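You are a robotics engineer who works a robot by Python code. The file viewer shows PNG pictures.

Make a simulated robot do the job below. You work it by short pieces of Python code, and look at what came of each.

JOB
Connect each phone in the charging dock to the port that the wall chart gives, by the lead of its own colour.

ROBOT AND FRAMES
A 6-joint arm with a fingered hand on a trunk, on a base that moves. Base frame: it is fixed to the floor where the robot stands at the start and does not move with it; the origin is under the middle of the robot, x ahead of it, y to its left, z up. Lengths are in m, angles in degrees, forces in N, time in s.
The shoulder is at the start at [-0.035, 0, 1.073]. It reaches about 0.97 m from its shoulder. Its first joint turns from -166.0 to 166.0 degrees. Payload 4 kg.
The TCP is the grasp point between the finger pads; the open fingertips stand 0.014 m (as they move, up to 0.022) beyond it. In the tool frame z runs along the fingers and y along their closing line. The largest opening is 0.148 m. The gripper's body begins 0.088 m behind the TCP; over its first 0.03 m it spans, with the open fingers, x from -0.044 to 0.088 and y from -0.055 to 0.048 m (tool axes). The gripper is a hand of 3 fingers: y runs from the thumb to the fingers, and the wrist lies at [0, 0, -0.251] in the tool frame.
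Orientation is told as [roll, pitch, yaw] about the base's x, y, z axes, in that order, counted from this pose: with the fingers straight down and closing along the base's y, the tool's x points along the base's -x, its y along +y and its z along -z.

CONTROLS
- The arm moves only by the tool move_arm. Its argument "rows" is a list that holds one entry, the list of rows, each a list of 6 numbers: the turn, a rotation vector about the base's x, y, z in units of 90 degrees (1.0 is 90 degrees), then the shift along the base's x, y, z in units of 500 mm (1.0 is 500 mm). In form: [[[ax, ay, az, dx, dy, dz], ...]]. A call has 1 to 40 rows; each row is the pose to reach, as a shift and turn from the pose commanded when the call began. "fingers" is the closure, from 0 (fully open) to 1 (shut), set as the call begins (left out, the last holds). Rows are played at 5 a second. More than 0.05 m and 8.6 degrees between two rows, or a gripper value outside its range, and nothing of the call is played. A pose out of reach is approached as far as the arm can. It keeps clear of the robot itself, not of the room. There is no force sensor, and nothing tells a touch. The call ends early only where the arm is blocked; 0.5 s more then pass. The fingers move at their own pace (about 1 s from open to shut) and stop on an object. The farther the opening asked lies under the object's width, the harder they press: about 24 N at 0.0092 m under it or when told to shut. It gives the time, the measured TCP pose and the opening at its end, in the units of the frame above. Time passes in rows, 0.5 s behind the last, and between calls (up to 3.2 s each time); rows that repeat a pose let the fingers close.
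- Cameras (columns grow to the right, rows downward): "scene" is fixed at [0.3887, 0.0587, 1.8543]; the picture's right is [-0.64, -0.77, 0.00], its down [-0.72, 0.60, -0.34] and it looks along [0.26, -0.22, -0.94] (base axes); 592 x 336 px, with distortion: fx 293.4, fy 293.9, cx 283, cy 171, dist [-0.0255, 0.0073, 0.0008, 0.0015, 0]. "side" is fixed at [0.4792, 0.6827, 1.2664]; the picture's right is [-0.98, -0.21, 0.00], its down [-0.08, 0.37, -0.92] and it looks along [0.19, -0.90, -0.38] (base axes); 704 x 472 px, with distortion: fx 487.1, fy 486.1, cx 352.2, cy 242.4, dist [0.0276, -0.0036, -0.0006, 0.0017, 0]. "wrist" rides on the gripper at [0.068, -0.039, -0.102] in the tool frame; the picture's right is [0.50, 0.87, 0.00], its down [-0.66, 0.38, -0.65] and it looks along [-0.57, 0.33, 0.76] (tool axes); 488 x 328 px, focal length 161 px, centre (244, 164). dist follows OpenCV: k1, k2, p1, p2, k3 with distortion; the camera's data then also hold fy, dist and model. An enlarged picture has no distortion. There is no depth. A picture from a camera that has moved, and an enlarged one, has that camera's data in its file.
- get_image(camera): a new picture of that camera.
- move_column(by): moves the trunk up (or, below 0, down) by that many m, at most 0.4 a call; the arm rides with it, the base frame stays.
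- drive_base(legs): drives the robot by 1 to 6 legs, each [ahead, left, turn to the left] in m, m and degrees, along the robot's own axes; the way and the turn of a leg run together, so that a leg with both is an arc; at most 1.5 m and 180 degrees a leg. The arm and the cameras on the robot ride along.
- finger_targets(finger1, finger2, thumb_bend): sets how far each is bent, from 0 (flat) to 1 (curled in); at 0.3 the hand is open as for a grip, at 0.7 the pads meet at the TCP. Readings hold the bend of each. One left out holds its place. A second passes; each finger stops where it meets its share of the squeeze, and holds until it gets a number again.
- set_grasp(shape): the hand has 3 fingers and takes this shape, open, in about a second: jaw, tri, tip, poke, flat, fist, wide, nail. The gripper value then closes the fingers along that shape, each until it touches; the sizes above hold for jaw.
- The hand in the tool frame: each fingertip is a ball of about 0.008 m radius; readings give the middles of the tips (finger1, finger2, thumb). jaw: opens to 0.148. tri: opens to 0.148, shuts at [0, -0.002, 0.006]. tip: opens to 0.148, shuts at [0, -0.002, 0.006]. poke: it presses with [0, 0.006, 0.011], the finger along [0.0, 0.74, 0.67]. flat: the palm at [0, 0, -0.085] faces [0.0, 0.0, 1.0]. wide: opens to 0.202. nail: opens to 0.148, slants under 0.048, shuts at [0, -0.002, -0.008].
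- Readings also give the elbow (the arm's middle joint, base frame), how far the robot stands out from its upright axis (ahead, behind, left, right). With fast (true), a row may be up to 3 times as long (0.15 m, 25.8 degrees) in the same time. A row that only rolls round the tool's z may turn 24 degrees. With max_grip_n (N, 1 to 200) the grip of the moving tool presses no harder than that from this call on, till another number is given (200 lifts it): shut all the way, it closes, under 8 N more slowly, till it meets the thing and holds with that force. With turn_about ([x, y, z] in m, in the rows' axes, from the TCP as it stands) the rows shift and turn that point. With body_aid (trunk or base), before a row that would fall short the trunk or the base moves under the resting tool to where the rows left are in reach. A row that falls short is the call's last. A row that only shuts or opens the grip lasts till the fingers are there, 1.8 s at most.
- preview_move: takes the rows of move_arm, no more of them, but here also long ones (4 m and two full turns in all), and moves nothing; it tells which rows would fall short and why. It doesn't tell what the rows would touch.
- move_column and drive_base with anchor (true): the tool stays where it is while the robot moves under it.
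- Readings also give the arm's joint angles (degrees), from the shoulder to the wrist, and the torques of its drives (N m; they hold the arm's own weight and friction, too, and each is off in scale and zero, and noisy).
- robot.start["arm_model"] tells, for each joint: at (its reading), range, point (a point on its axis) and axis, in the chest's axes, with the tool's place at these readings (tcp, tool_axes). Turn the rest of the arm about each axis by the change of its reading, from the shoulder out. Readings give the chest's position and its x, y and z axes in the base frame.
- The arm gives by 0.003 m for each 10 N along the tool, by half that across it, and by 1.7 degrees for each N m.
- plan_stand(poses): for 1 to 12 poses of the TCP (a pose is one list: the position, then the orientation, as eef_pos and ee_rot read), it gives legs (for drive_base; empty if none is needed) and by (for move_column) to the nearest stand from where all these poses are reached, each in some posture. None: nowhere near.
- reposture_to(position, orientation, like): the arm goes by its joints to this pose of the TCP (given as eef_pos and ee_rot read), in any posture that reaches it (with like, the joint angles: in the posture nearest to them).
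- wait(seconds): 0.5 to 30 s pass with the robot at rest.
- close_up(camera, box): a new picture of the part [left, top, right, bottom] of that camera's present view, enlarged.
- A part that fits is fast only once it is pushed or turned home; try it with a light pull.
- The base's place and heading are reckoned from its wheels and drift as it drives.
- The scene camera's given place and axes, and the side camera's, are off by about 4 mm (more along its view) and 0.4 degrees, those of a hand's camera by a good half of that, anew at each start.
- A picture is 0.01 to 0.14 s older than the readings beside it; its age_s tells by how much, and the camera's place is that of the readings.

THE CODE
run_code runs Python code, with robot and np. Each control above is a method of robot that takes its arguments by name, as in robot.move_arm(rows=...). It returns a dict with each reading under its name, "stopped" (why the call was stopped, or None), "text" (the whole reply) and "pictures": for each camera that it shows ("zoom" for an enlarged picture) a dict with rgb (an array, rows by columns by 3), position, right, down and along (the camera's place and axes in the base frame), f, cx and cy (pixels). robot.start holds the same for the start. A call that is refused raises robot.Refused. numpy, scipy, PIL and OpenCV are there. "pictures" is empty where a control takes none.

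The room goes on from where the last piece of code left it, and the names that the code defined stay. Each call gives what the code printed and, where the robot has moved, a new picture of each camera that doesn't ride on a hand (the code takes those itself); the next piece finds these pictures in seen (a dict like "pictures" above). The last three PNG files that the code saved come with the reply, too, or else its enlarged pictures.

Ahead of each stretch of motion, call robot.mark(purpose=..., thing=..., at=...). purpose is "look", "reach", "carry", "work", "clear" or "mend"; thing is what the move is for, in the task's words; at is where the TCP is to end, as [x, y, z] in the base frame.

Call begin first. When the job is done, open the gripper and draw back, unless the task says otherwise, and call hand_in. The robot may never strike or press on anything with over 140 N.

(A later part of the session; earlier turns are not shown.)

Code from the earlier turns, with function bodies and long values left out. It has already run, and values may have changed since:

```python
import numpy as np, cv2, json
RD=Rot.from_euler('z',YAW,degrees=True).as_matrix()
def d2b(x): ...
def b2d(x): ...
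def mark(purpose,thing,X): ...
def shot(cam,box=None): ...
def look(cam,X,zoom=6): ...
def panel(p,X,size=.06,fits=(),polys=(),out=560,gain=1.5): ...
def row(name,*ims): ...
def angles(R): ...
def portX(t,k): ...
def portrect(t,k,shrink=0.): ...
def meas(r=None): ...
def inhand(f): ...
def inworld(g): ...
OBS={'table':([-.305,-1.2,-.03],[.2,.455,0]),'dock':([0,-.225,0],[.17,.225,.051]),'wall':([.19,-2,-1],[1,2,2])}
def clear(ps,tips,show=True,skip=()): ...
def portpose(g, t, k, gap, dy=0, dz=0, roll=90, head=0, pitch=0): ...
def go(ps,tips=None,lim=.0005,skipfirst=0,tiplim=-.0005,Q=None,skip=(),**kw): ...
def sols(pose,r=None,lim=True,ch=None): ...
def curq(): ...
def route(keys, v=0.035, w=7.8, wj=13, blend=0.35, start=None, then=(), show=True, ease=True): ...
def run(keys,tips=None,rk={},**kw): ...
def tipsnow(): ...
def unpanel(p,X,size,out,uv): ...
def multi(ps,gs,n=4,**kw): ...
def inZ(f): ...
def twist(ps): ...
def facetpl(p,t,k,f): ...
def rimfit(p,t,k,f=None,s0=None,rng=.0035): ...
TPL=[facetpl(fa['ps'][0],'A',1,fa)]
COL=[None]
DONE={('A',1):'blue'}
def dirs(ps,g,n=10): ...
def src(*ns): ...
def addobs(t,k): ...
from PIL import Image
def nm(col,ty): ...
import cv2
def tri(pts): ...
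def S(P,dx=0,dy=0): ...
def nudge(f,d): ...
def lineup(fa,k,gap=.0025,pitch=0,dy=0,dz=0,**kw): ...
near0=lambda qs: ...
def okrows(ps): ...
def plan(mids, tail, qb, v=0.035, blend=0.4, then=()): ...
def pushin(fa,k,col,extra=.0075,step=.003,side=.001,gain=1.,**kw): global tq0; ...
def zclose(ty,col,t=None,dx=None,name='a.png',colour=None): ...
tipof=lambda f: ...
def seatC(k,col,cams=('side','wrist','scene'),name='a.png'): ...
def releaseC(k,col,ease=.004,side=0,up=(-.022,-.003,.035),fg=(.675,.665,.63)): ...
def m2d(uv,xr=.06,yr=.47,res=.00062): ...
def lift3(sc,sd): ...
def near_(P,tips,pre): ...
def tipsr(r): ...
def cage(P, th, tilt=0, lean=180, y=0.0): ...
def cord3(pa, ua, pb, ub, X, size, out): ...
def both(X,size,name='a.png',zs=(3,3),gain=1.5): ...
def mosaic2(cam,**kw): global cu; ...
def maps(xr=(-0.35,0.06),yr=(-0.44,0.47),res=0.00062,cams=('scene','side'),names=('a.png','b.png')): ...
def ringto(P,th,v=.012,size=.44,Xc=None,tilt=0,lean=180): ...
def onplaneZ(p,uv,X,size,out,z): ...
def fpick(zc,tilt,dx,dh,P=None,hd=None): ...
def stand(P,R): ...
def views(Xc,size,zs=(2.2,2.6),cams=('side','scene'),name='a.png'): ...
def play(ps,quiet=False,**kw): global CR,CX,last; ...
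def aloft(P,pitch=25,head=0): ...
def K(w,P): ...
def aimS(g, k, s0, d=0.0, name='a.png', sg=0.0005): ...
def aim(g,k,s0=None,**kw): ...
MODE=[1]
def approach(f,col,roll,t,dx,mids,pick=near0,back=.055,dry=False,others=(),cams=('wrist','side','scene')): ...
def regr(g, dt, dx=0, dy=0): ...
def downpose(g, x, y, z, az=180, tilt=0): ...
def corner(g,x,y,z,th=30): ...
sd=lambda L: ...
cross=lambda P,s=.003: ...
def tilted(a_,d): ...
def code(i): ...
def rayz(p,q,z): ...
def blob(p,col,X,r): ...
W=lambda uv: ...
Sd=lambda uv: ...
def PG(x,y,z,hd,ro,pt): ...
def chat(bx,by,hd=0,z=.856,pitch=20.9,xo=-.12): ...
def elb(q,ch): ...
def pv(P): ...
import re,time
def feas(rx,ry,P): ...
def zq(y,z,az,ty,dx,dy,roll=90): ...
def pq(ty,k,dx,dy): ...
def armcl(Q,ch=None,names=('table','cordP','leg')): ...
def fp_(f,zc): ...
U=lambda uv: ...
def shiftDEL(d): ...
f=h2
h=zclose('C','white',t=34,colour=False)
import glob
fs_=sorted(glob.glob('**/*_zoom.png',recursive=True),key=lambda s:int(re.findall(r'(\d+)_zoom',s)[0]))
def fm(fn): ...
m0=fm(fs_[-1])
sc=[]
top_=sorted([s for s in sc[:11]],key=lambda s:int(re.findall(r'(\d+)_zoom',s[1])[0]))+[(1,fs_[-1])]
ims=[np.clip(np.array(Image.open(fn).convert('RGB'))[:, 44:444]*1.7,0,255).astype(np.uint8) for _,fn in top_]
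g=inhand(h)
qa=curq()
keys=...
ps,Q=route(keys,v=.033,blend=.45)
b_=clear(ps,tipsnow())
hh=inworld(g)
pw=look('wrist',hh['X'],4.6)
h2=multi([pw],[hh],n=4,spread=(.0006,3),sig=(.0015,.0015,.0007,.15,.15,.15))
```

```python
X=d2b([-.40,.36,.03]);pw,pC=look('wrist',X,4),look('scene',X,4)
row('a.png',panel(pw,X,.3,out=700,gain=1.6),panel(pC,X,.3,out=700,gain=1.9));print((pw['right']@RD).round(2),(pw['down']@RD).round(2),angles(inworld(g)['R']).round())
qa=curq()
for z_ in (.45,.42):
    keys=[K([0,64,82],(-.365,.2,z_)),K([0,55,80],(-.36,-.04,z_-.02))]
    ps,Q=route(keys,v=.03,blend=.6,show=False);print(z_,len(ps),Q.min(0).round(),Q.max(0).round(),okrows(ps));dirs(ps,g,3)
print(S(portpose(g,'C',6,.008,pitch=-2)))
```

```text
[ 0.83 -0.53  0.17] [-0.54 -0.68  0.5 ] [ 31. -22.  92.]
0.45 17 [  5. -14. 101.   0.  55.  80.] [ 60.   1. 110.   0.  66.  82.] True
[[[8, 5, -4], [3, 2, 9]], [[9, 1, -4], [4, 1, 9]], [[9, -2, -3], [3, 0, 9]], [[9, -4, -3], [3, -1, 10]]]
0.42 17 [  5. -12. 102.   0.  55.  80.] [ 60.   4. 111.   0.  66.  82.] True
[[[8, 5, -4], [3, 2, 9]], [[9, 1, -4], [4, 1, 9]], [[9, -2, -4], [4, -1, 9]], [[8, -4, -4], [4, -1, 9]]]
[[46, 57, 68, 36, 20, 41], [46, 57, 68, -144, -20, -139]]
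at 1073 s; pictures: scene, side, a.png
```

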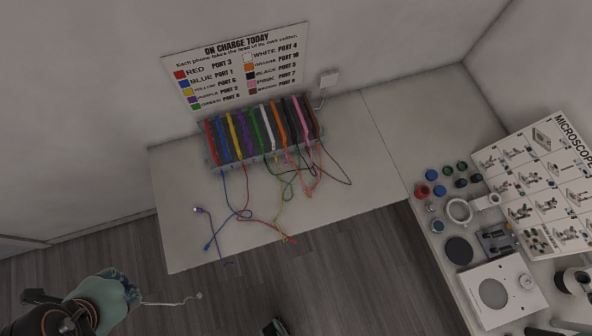

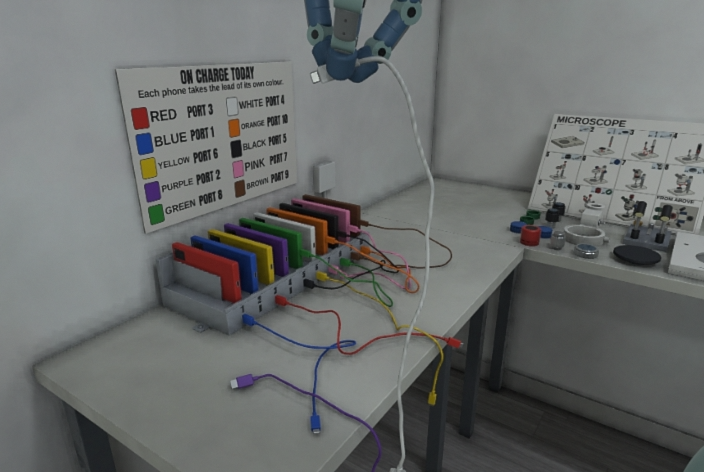

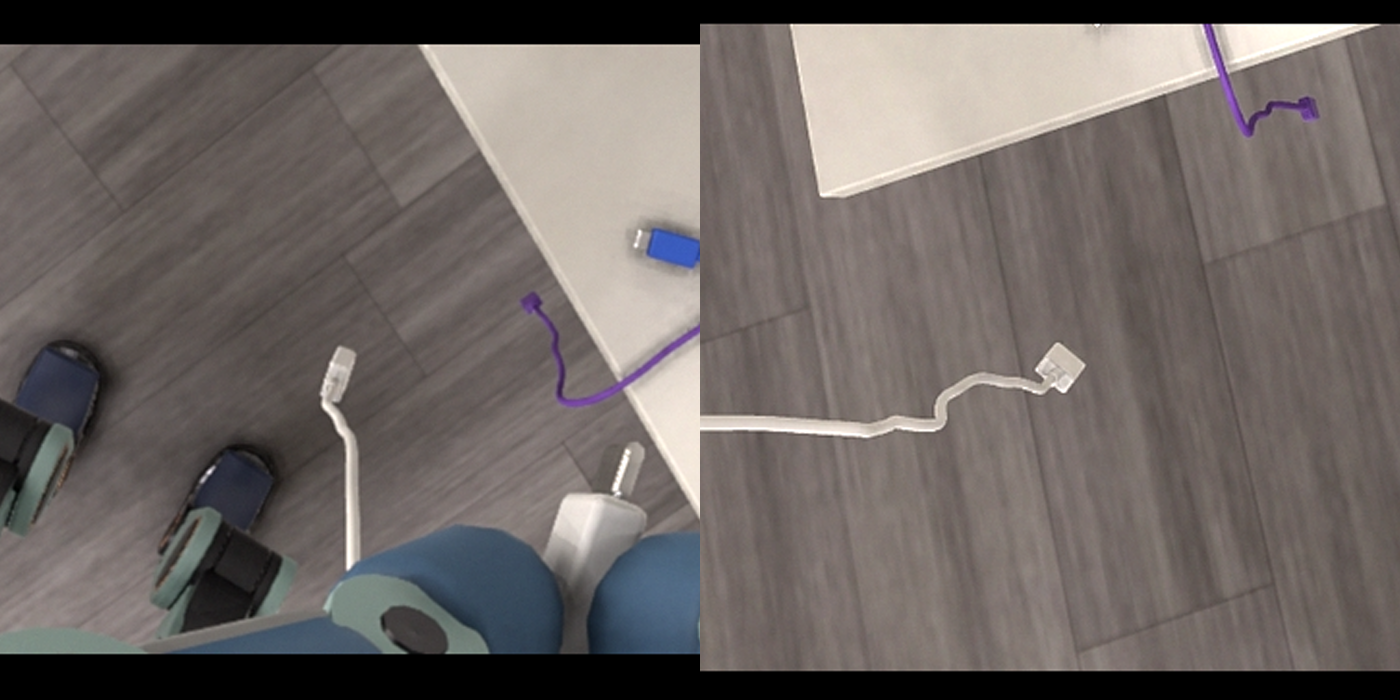

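```python
keys=[K([0,66,82],(-.36,.2,.455)),K([8,58,66],(-.355,-.055,.44))]
ps,Q=route(keys,v=.03,blend=.6,show=False);assert okrows(ps);dirs(ps,g,3);go(ps,Q=Q)
hh=inworld(g);pw=look('wrist',hh['X'],4.6);COL[0]=None;h2=multi([pw],[hh],n=4,spread=(.0006,3),sig=(.0015,.0015,.0007,.15,.15,.15));inZ(h2)
row('a.png',panel(pw,h2['X'],.05,[h2],out=500,gain=1.3))
```

```text
[[[8, 5, -4], [3, 2, 9]], [[9, 1, -4], [4, 1, 9]], [[9, -2, -4], [4, 0, 9]], [[9, -3, -3], [3, -1, 10]]]

t 1076.5  D [-355.  -55.  440.] read-cmd [-0.6 -0.4 -1.9] bend [0.68, 0.68, 0.7] tips [[6.2, 6.8, 7.4], [-7.6, 6.7, 7.1], [0.0, -9.0, 6.5]] F [ 0.7 -0.7 -6.8]
balls f1,f2,th in plug [[-2.6, 4.9, 8.5], [-14.4, -2.3, 7.9], [-7.2, 1.8, -7.5]] wrist dir [-0.54  0.84 -0.07]
at 1077 s; pictures: scene, side, a.png
```

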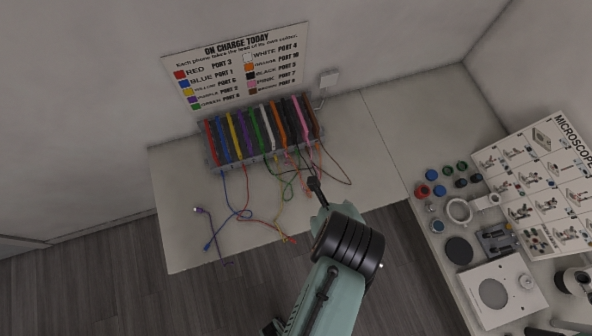

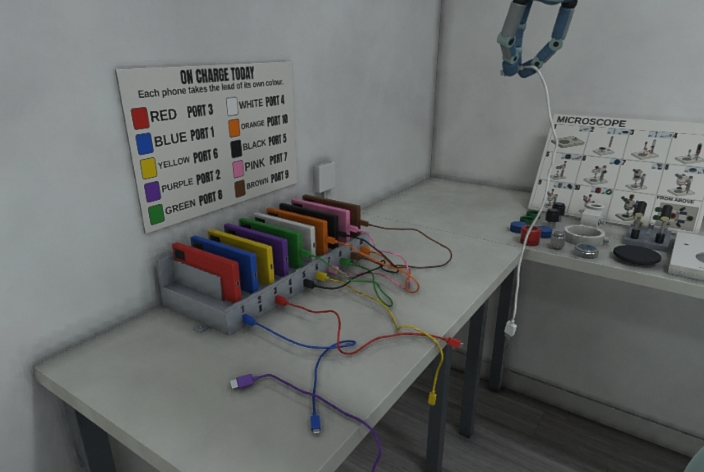

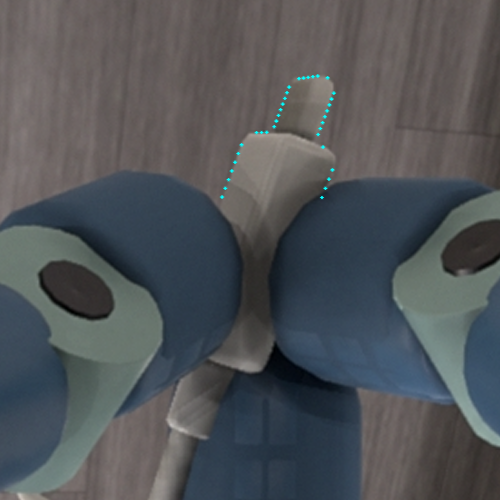

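```python
g=inhand(h2);COL[0]='white'
Pin=portpose(g,'C',6,.02,dz=.012,pitch=-2);qb=near0(sols(Pin))
ps,Q=plan([(.1,(-.362,-.06,.33)),(.4,(-.30,-.06,.235)),(.8,(-.17,-.045,.16))],[(Pin[0]+RD@np.array([-.025,0,.014]),Pin[1]),Pin],qb)
go(ps,Q=Q,lim=.003,tiplim=.003)
Xv=portX('C',6);pw=look('wrist',Xv,2);hh=inworld(g)
row('a.png',panel(pw,Xv-RD[:,0]*.01,.11,[hh],[portrect('C',k) for k in (4,5,6,7)]+[portrect('A',k) for k in (4,)],out=800,gain=1.6),panel(look('side',Xv,6),Xv-RD[:,0]*.02,.09,[hh],[portrect('C',6)],out=800,gain=1.6))
```

```text
rows 17 variant 0 7.8 from [ 8. 58. 66.] to [29. 25. 47.] twist (22, 39) q3 101.0
ph6:24.6 f1L1@16 | ph6:25.1 f1L2@16 | plC5:26.1 f3L1@16 | plC5:26.6 f3L2@16 | coC5:16.1 f3L1@16 | coC5:16.6 f3L2@16 | plC7:28.3 f1L2@16 | coC7:22.0 f2L1@16 | coC7:21.7 f2L2@16
t 1080.8  D [-42.9 -22.  105.2] read-cmd [0.  0.5 1.3] bend [0.68, 0.68, 0.7] tips [[6.2, 6.8, 7.4], [-7.6, 6.7, 7.1], [0.0, -9.0, 6.5]] F [  8.   -2.3 -18.2]
at 1081 s; pictures: scene, side, a.png
```

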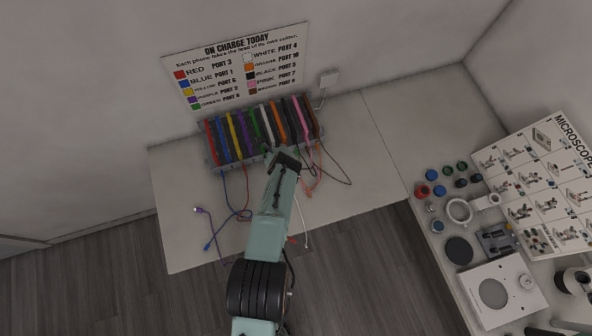

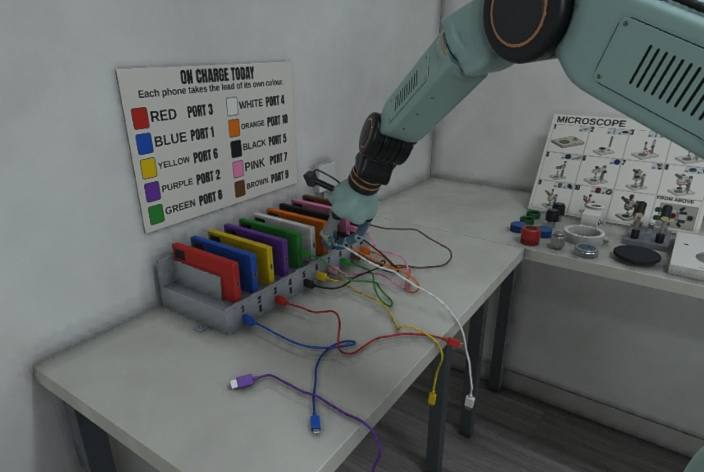

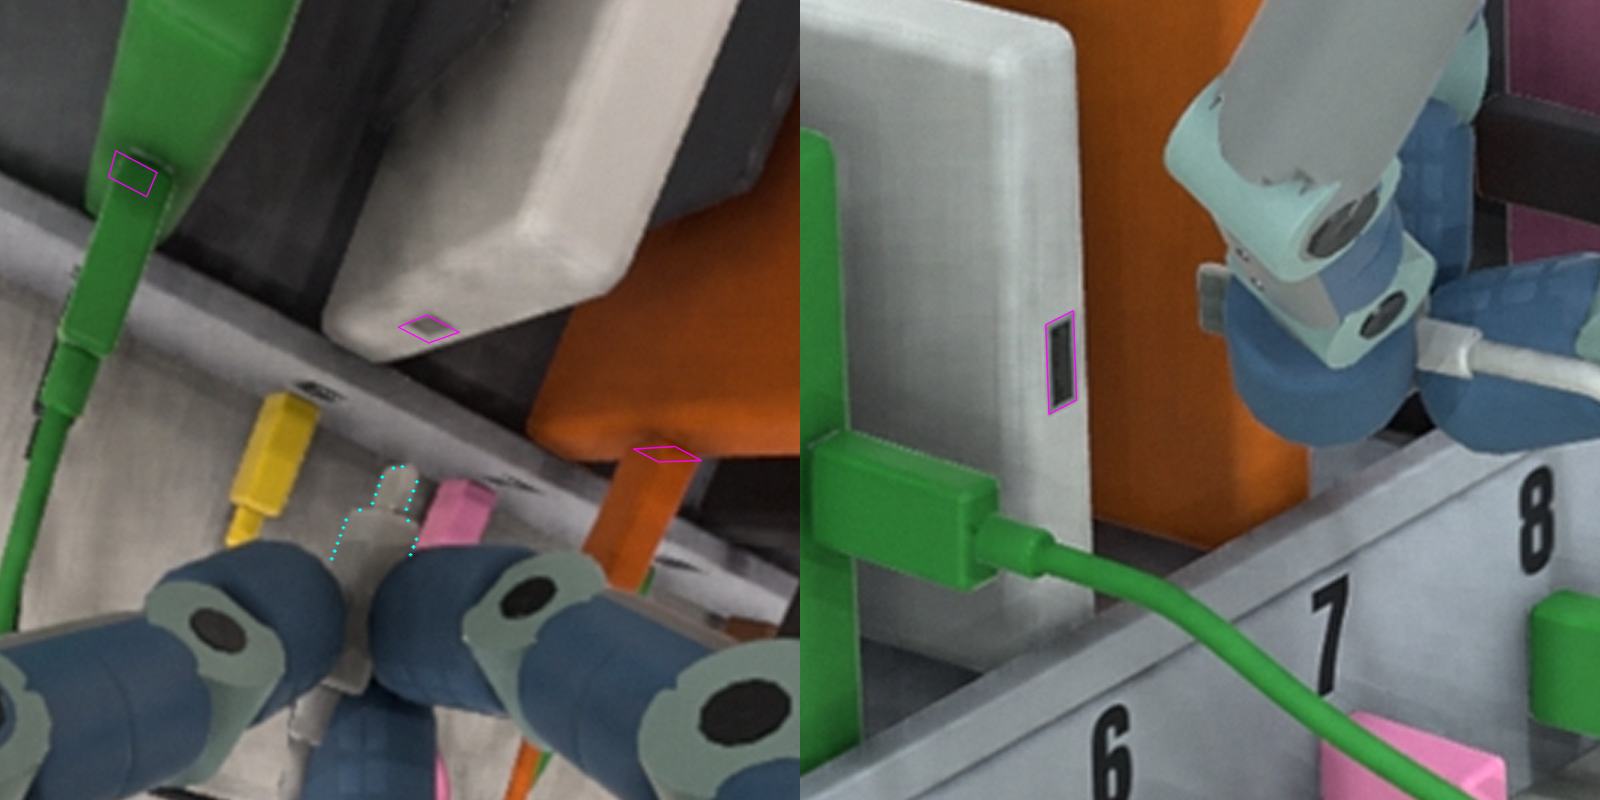

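```python
Pin=portpose(g,'C',6,.007,dz=.0005,pitch=-1);run([Pin],rk=dict(v=.008,show=False),lim=.001,tiplim=.001)
COL[0]='white';MODE[0]=1;fa=aimS(inworld(g),6,np.zeros(3))
```

```text
ph6:12.6 f1L1@3 | ph6:13.1 f1L2@3 | plC5:11.2 f3L1@3 | plC5:11.7 f3L2@3 | coC5:7.1 f3L1@3 | coC5:7.6 f3L2@3 | plC7:21.2 f1L1@3 | plC7:20.3 f1L2@3 | coC7:16.1 f2L1@3 | coC7:16.6 f2L2@3
t 1083.3  D [-30.1 -22.   93.2] read-cmd [-0.1  0.9  1.7] bend [0.68, 0.68, 0.7] tips [[6.2, 6.8, 7.4], [-7.6, 6.7, 7.1], [0.0, -9.0, 6.5]] F [  7.5  -2.4 -17.4]
  rim [ 2.6 -2.6  1.3] 0.12 72 hole [ 0.4 -0.3  0.2] 0.15 inl 0.78
 pos mm [-16.1 -23.8  86.7] head,pitch,roll [ 0.  -0.8 89.4] sd [0.12 0.46 0.16 0.77 0.54 1.56] inl 0.78/45
tip-port [-4.25 -2.76  1.9 ]
balls f1,f2,th in plug [[-2.8, 4.8, 8.4], [-14.5, -2.3, 7.7], [-7.3, 1.9, -7.7]] wrist dir [-0.53  0.84 -0.06]
at 1083 s; pictures: scene, side, a.png
```

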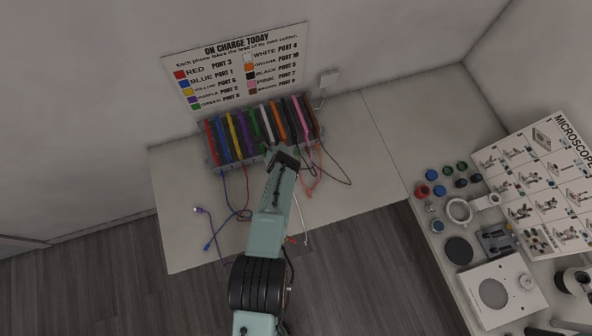

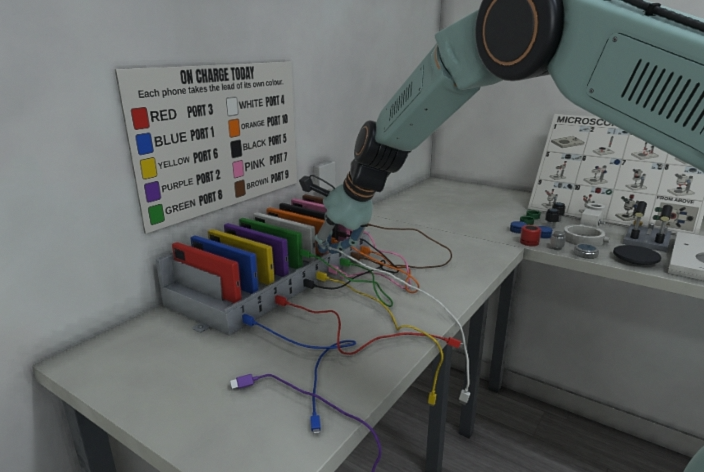

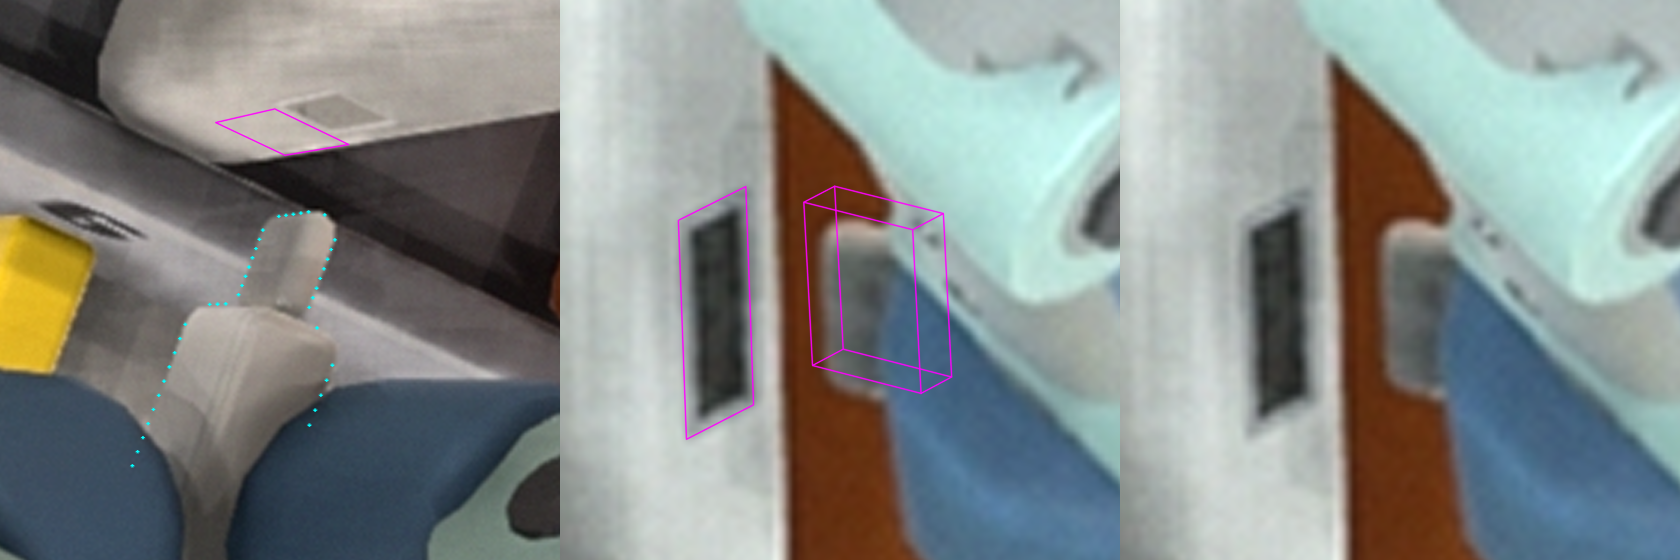

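```python
HOLE=[1];_rimfit=rimfit
def rimfit(*a,**k): return (None,0,0) if HOLE[0] else _rimfit(*a,**k)
fa=aimS(inworld(g),6,RD@np.array([.0004,-.0003,.0002]))
```

```text
rim None 0 0 hole None 0 inl 0.76
 pos mm [-18.4 -21.6  85.6] head,pitch,roll [ 0.5 -0.8 89.7] sd [0.12 0.46 0.17 0.73 0.59 1.56] inl 0.76/45
tip-port [-6.49 -0.43  0.76]
balls f1,f2,th in plug [[-2.8, 4.9, 8.3], [-14.6, -2.3, 7.4], [-7.3, 1.8, -7.9]] wrist dir [-0.53  0.84 -0.07]
at 1083 s; pictures: a.png
```

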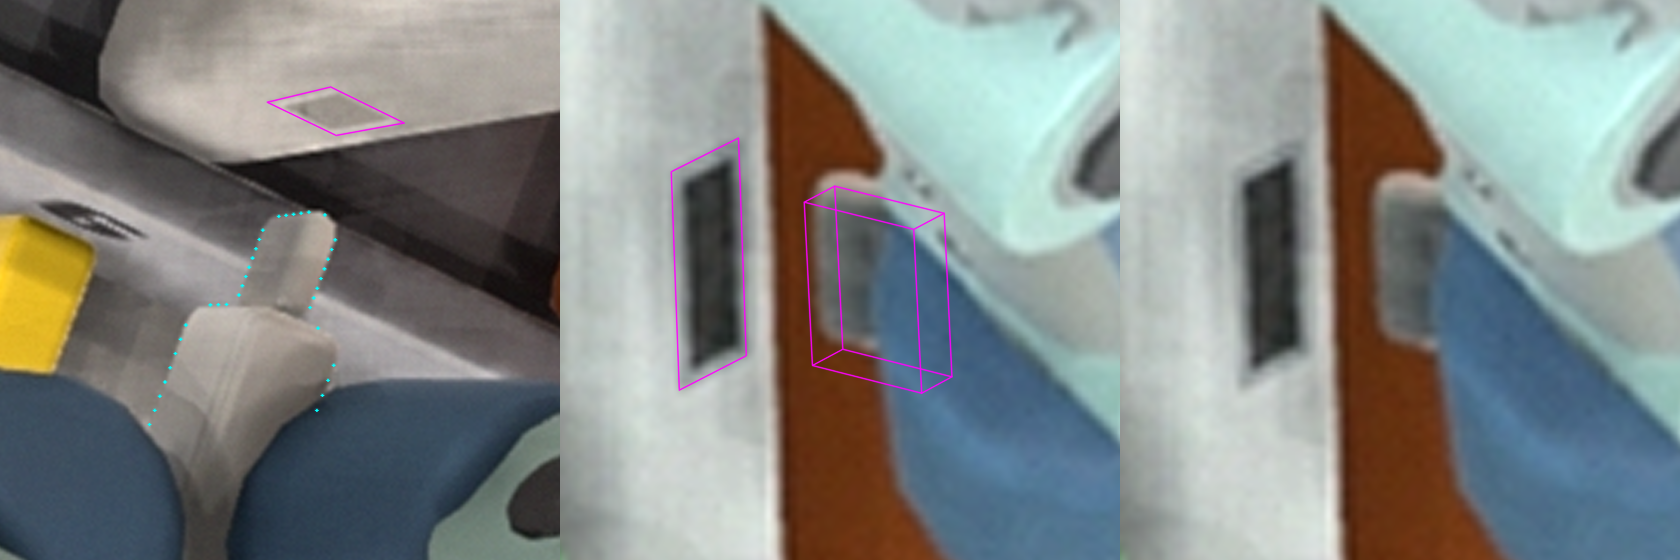

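```python
fa=aimS(inworld(fa['g']),6,fa['sh']['wrist'],-.00105,name='b.png')
fa=lineup(fa,6,gap=.003)
```

```text
rim None 0 0 hole None 0 inl 0.78
 pos mm [-18.5 -21.2  86.5] head,pitch,roll [ 0.1 -0.7 89.1] sd [0.13 0.46 0.16 0.78 0.56 1.62] inl 0.78/46
tip-port [-6.64 -0.13  1.76]
balls f1,f2,th in plug [[-2.6, 3.9, 8.7], [-14.4, -3.3, 7.9], [-7.1, 1.0, -7.4]] wrist dir [-0.53  0.85 -0.06]
dock:28.9 nail1@0 | ph6:9.6 f1L1@0 | ph6:10.1 f1L2@0 | plC5:8.3 f3L1@0 | plC5:8.8 f3L2@0 | coC5:6.2 f3L1@0 | coC5:6.7 f3L2@0 | plC7:19.7 f1L1@0 | plC7:19.5 f1L2@0 | coC7:16.3 f2L1@0 | coC7:16.8 f2L2@0
  rim None 0 0 hole None 0 inl 0.80
 pos mm [-14.7 -21.   84.5] head,pitch,roll [ 0.   0.3 90.2] sd [0.12 0.47 0.16 0.79 0.48 1.38] inl 0.80/45
tip-port [-2.85 -0.01  0.04]
balls f1,f2,th in plug [[-2.7, 4.0, 8.7], [-14.5, -3.1, 7.9], [-7.3, 1.1, -7.4]] wrist dir [-0.53  0.85 -0.06]
at 1084 s; pictures: scene, side, b.png, a.png
```

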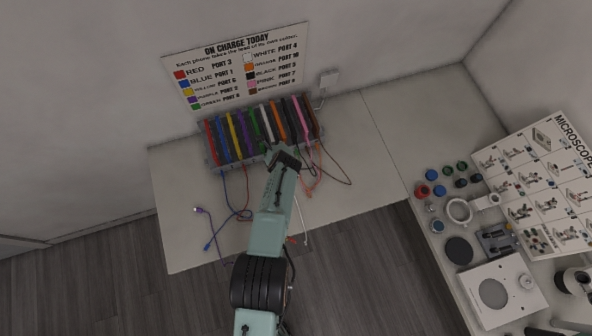

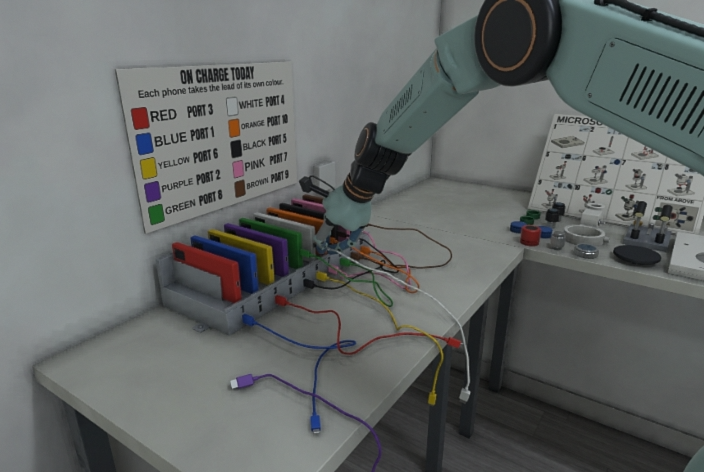

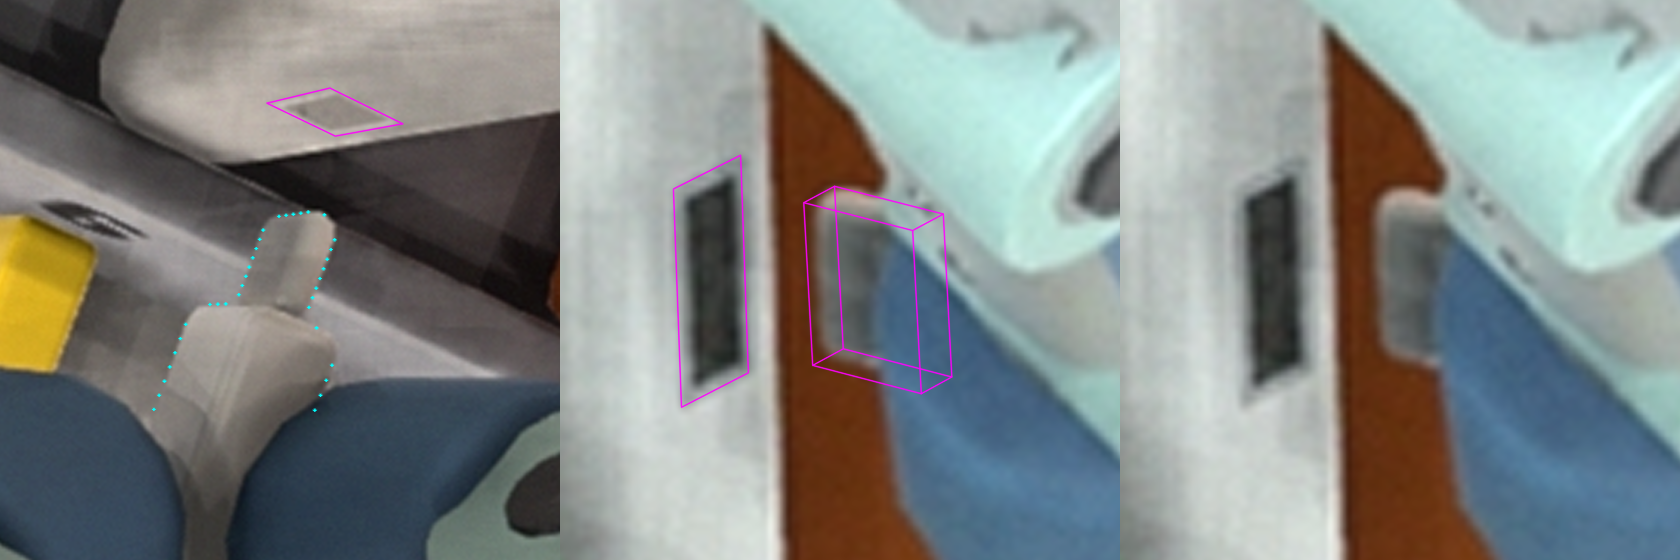

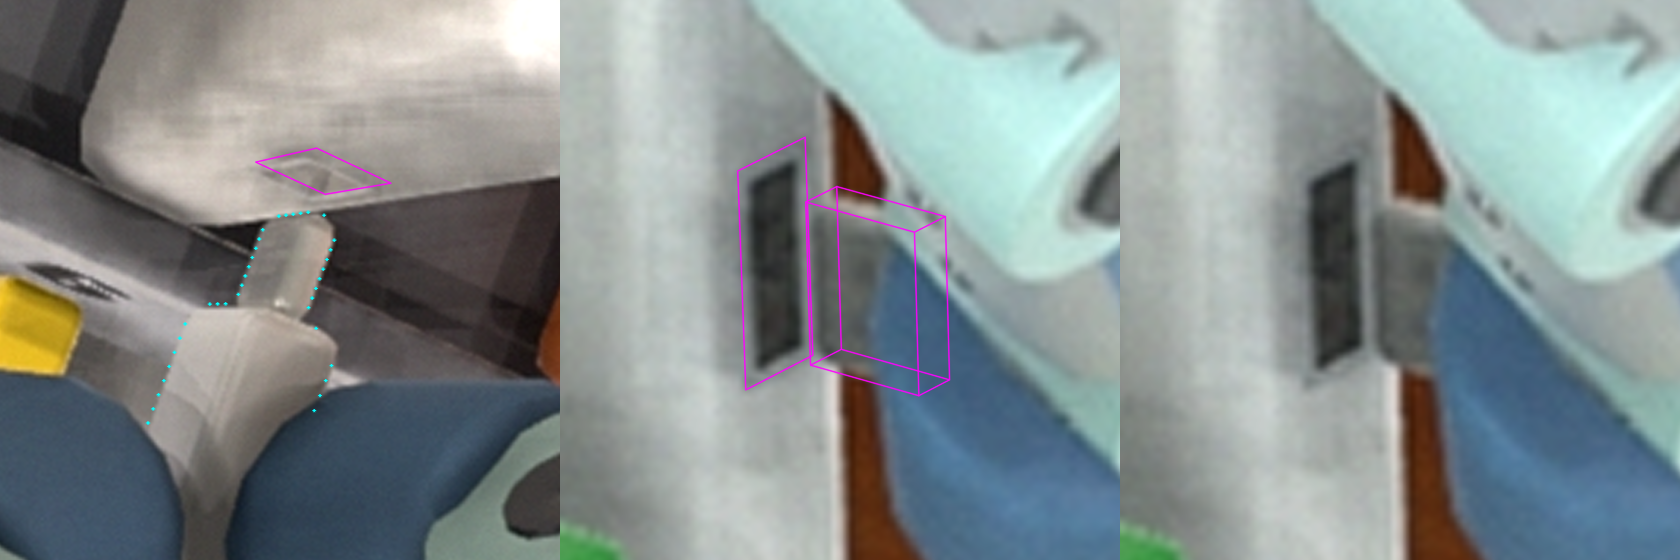

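```python
def stretch(I,lo=2,hi=98):
    I=I.astype(np.float32);a,b=np.percentile(I,lo),np.percentile(I,hi);return np.clip((I-a)/(b-a)*255,0,255).astype(np.uint8)
Pc=portX('C',6);s=fa['sh']['wrist'];pws=[look('wrist',Pc,6) for i in range(4)];p=dict(pws[0],rgb=np.mean([q['rgb'] for q in pws],0).astype(np.uint8));p=dict(p,position=p['position']+s)
A_=panel(p,Pc,.016,[],[],out=640,gain=1.);B_=panel(p,Pc,.016,[],[portrect('C',6)],out=640,gain=1.5)
pr=portrect('C',6);print((b2d(pr)*1e3).round(1))
A_=stretch(A_,25,97);m=(B_[...,0]>200)&(B_[...,1]<80);A2=A_.copy();A2[m]=[255,0,255]
row('a.png',A_,A2)
```

```text
[[  6.  -18.5  90.1]
 [  6.  -23.5  90.1]
 [  6.  -23.5  79.1]
 [  6.  -18.5  79.1]
 [  6.  -18.5  90.1]]
at 1084 s; pictures: a.png
```

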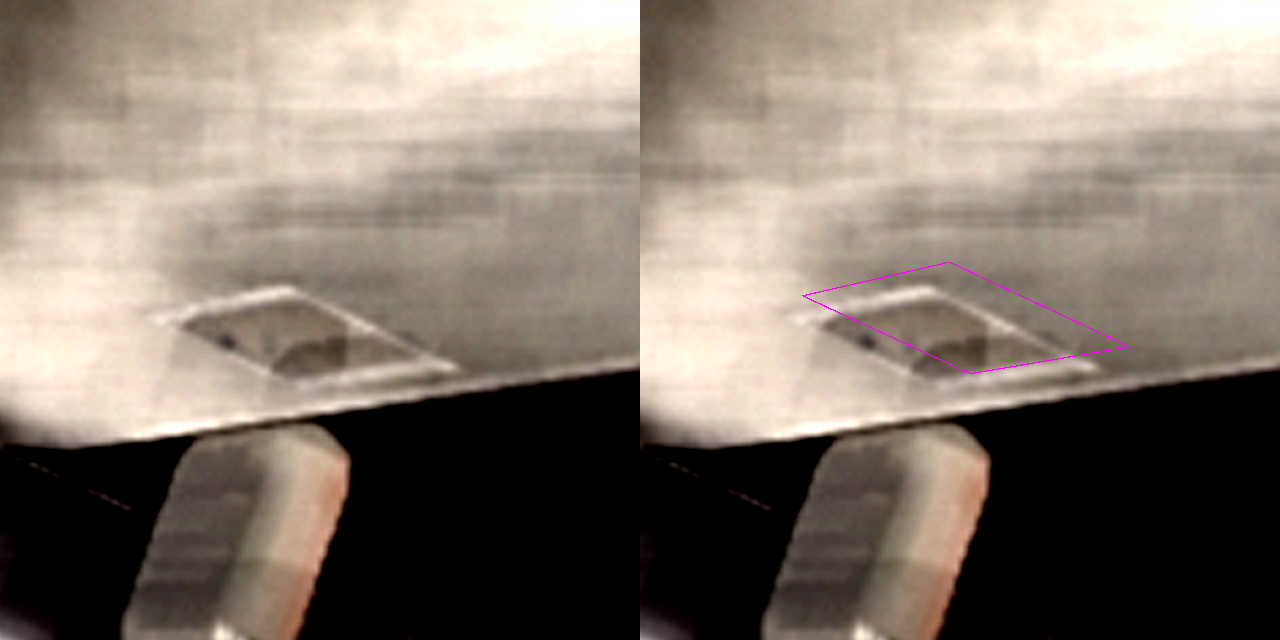

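```python
q0_=unpanel(p,Pc,.016,640,(320,320));q1_=unpanel(p,Pc,.016,640,(298,342));dd=rayz(p,q0_,.0846)-rayz(p,q1_,.0846);print(dd.round(5))
s=s+RD@dd;fa=aimS(inworld(fa['g']),6,s,name='b.png');TPL[0]=facetpl(fa['ps'][0],'C',6,fa)
h=pushin(fa,6,'white',extra=.0075,side=.004,gain=.7,step=.0025)
```

```text
[ 0.0007 -0.0003  0.    ]
  rim None 0 0 hole None 0 inl 0.76
 pos mm [-14.  -21.4  84.4] head,pitch,roll [ 0.2  0.6 90.3] sd [0.12 0.47 0.16 0.76 0.5  1.41] inl 0.76/45
tip-port [-2.14 -0.34  0.05]
balls f1,f2,th in plug [[-2.7, 4.1, 8.6], [-14.6, -2.9, 7.8], [-7.3, 1.1, -7.5]] wrist dir [-0.52  0.85 -0.06]
t 1085.6  D [-10.5 -25.7  91. ] read-cmd [-5.3  0.4  0.8] bend [0.71, 0.69, 0.7] tips [[6.3, 4.4, 5.4], [-9.8, 3.4, 5.7], [0.1, -12.2, 8.3]] F [-13.3   1.   -1.6]
  rim weak 0 0
tip-port [ 5.4 -0.   0.2] [-1.3  0.2 89.7] shift [-4.1 -0.6  0.2] inl 0.48/27 rim 0.00/0 best [(5.0, -2, 1.85), (5.0, 0, 1.84), (5.5, 0, 1.83)]
balls f1,f2,th in plug [[-0.0, 5.4, 10.8], [-13.4, -3.5, 9.2], [-2.9, -0.7, -5.9]] wrist dir [-0.53  0.85 -0.04]
balls f1,f2,th in plug [[-0.0, 5.4, 10.8], [-13.4, -3.5, 9.2], [-2.9, -0.7, -5.9]] wrist dir [-0.53  0.85 -0.04]
at 1086 s; pictures: scene, side, b.png, a.png
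```

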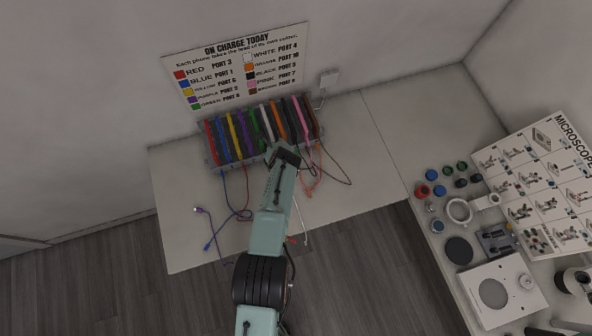

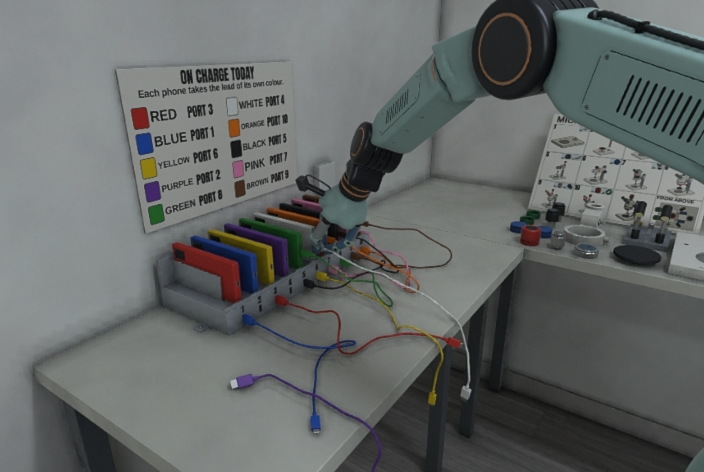

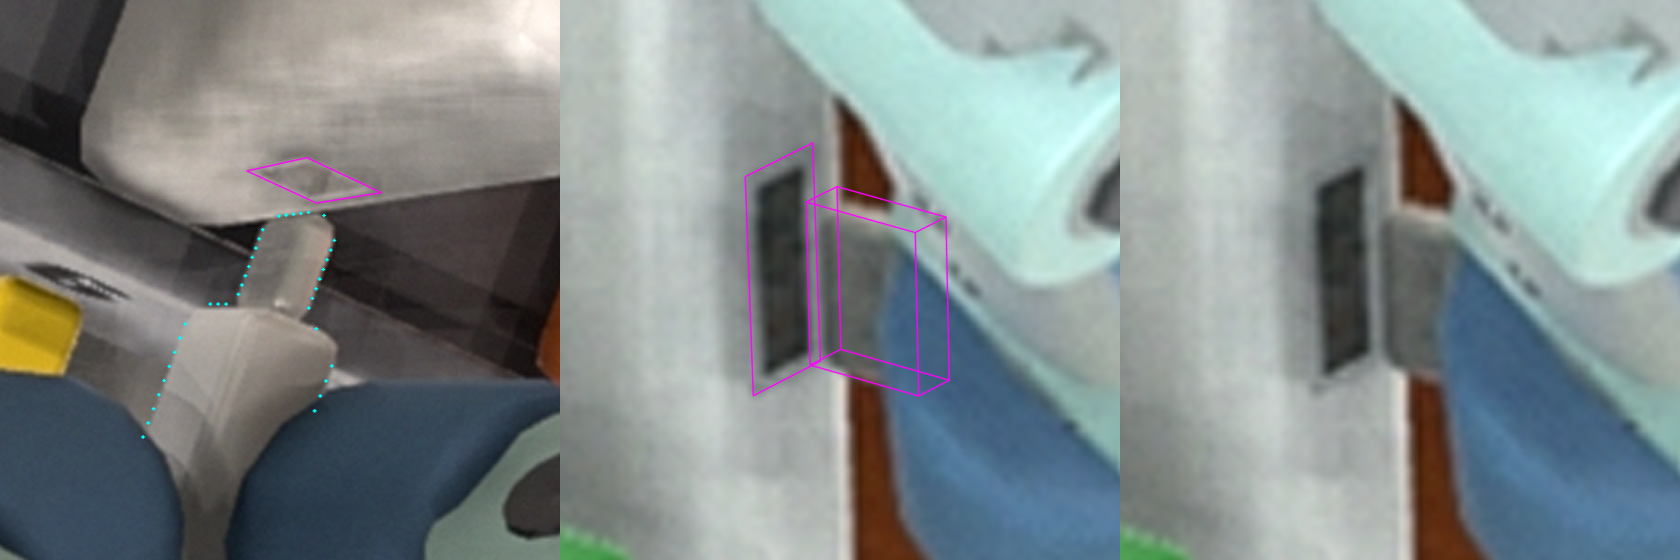

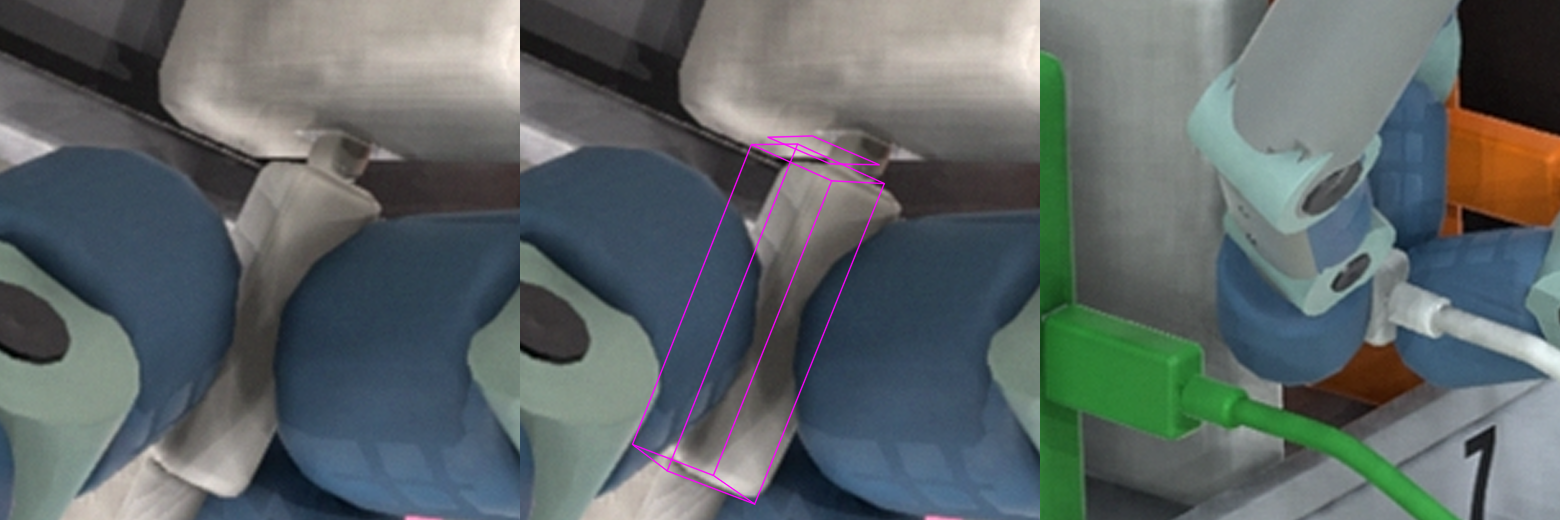

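```python
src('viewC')
X0,R0c=meas();P=lambda x,y=0,z=0:(X0+RD@np.array([x,y,z]),R0c)
Xv=portX('C',6)-RD[:,0]*.008;a=panel(look('wrist',Xv,4.6),Xv,.04,out=520,gain=1.6)
play([P(.0012,.0003),P(.0025,.0005)])
row('a.png',a,panel(look('wrist',Xv,4.6),Xv,.04,out=520,gain=1.6),panel(look('side',Xv,6),Xv,.06,out=520,gain=1.6))
```

```text
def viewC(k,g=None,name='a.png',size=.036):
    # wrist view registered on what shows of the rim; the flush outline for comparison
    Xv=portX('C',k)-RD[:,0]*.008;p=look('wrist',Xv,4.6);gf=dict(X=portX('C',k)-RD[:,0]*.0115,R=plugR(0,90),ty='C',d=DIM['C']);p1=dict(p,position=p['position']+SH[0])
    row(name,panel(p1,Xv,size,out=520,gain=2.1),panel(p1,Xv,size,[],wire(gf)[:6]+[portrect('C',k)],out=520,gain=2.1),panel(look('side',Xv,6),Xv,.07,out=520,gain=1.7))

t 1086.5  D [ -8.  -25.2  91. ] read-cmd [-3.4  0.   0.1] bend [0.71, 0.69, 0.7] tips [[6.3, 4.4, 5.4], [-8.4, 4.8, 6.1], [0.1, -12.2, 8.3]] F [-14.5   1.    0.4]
at 1087 s; pictures: scene, side, a.png
```

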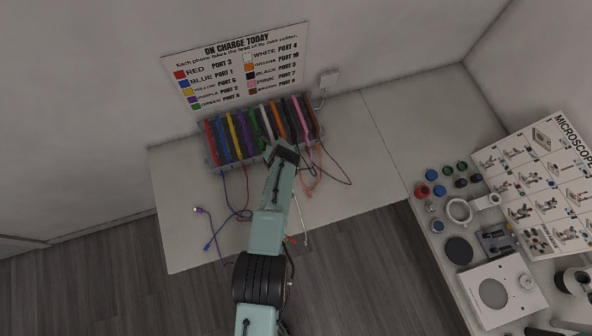

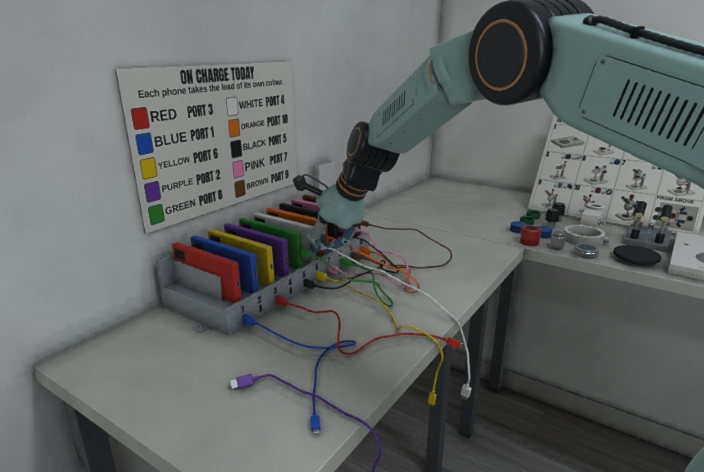

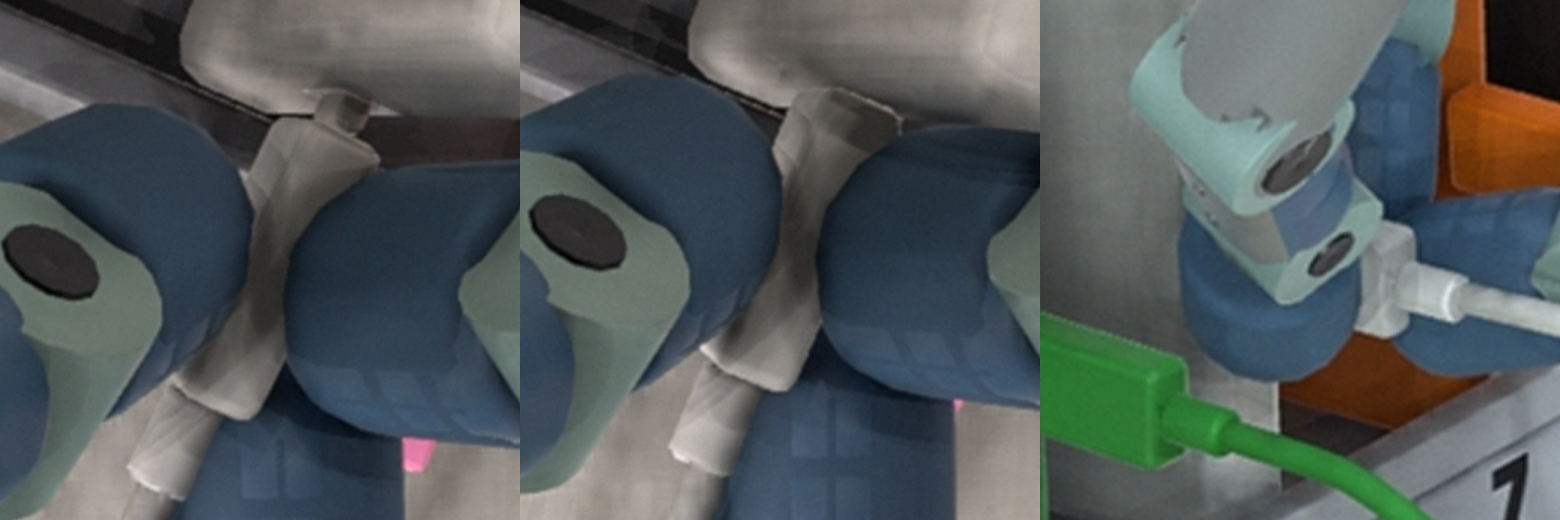

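```python
fs=releaseC(6,'white',ease=.0055,side=.003,fg=(.668,.66,.67))
```

```text
dock:21.7 nail3@0 | ph6:3.9 f1L1@0 | ph6:0.9 f1L2@0 | plC5:-1.7 f3L1@0 | plC5:-1.2 f3L2@0 | coC5:0.8 f3L1@0 | coC5:1.3 f3L2@0 | plC7:21.9 f1L1@0 | plC7:20.3 f1L2@0 | coC7:12.5 f2L1@1 | coC7:13.0 f2L2@1
seat C 6 depth 6.7 of 6.4 [-0.7 -0.4] [-6.3  0.3 90.9] inl 0.68/50
at 1091 s; pictures: scene, side, a.png
```

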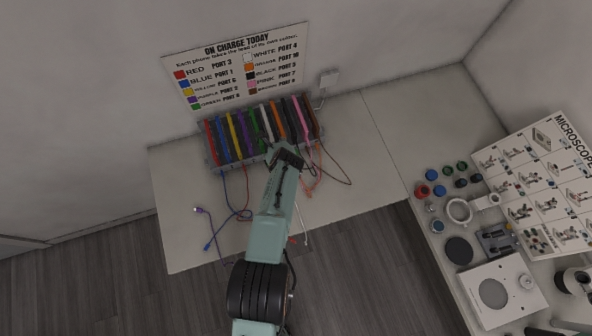

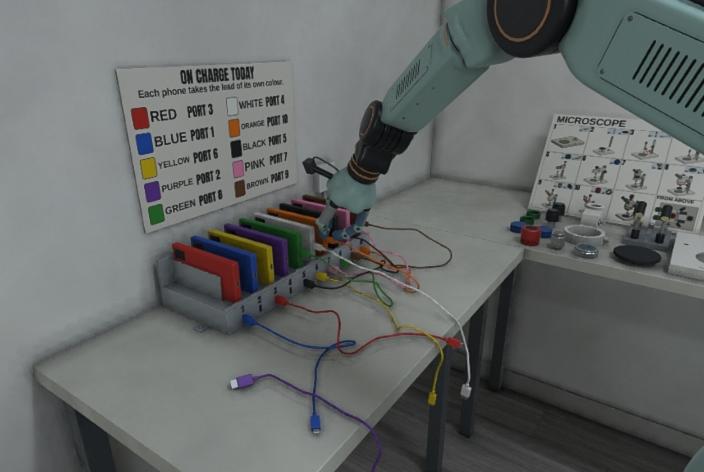

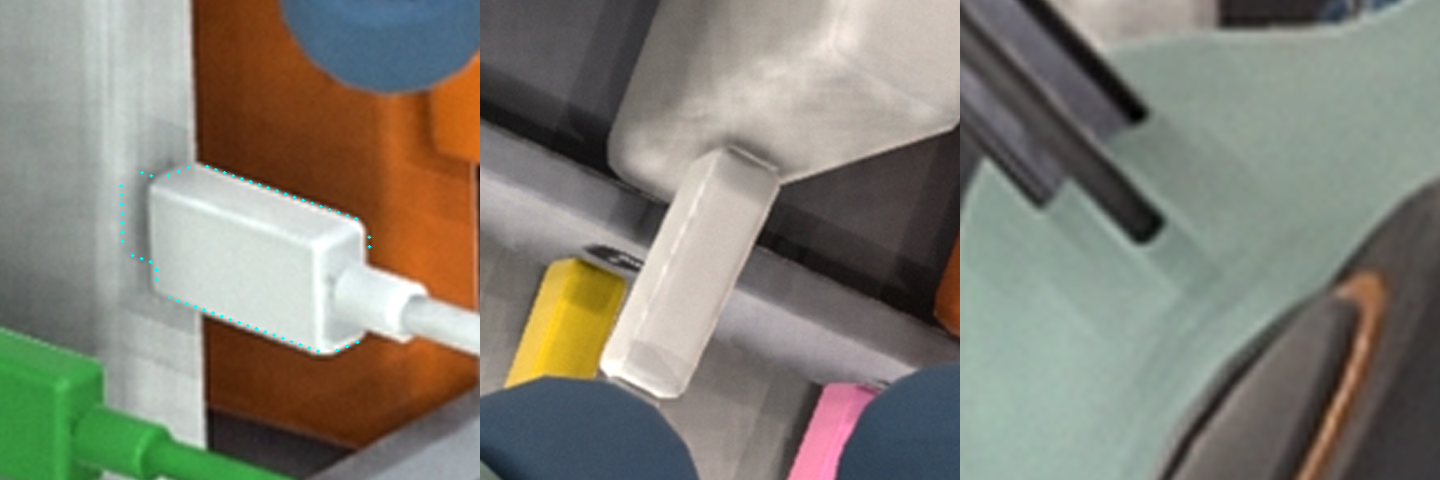

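```python
DONE[('C',6)]='white';addobs('C',6);HOLE[0]=0;COL[0]=None
pS0,pC0=shot('side'),shot('scene');Xh=tri([(pS0,np.array([467,391.])),(pC0,np.array([305,243.]))]);print(b2d(Xh))
pS,pC=look('side',Xh,6),look('scene',Xh,6);row('a.png',panel(pS,Xh,.1,out=600,gain=1.4),panel(pC,Xh,.1,out=600,gain=1.4))
```

```text
[-0.3352 -0.0418 -0.1427]
at 1091 s; pictures: a.png
```

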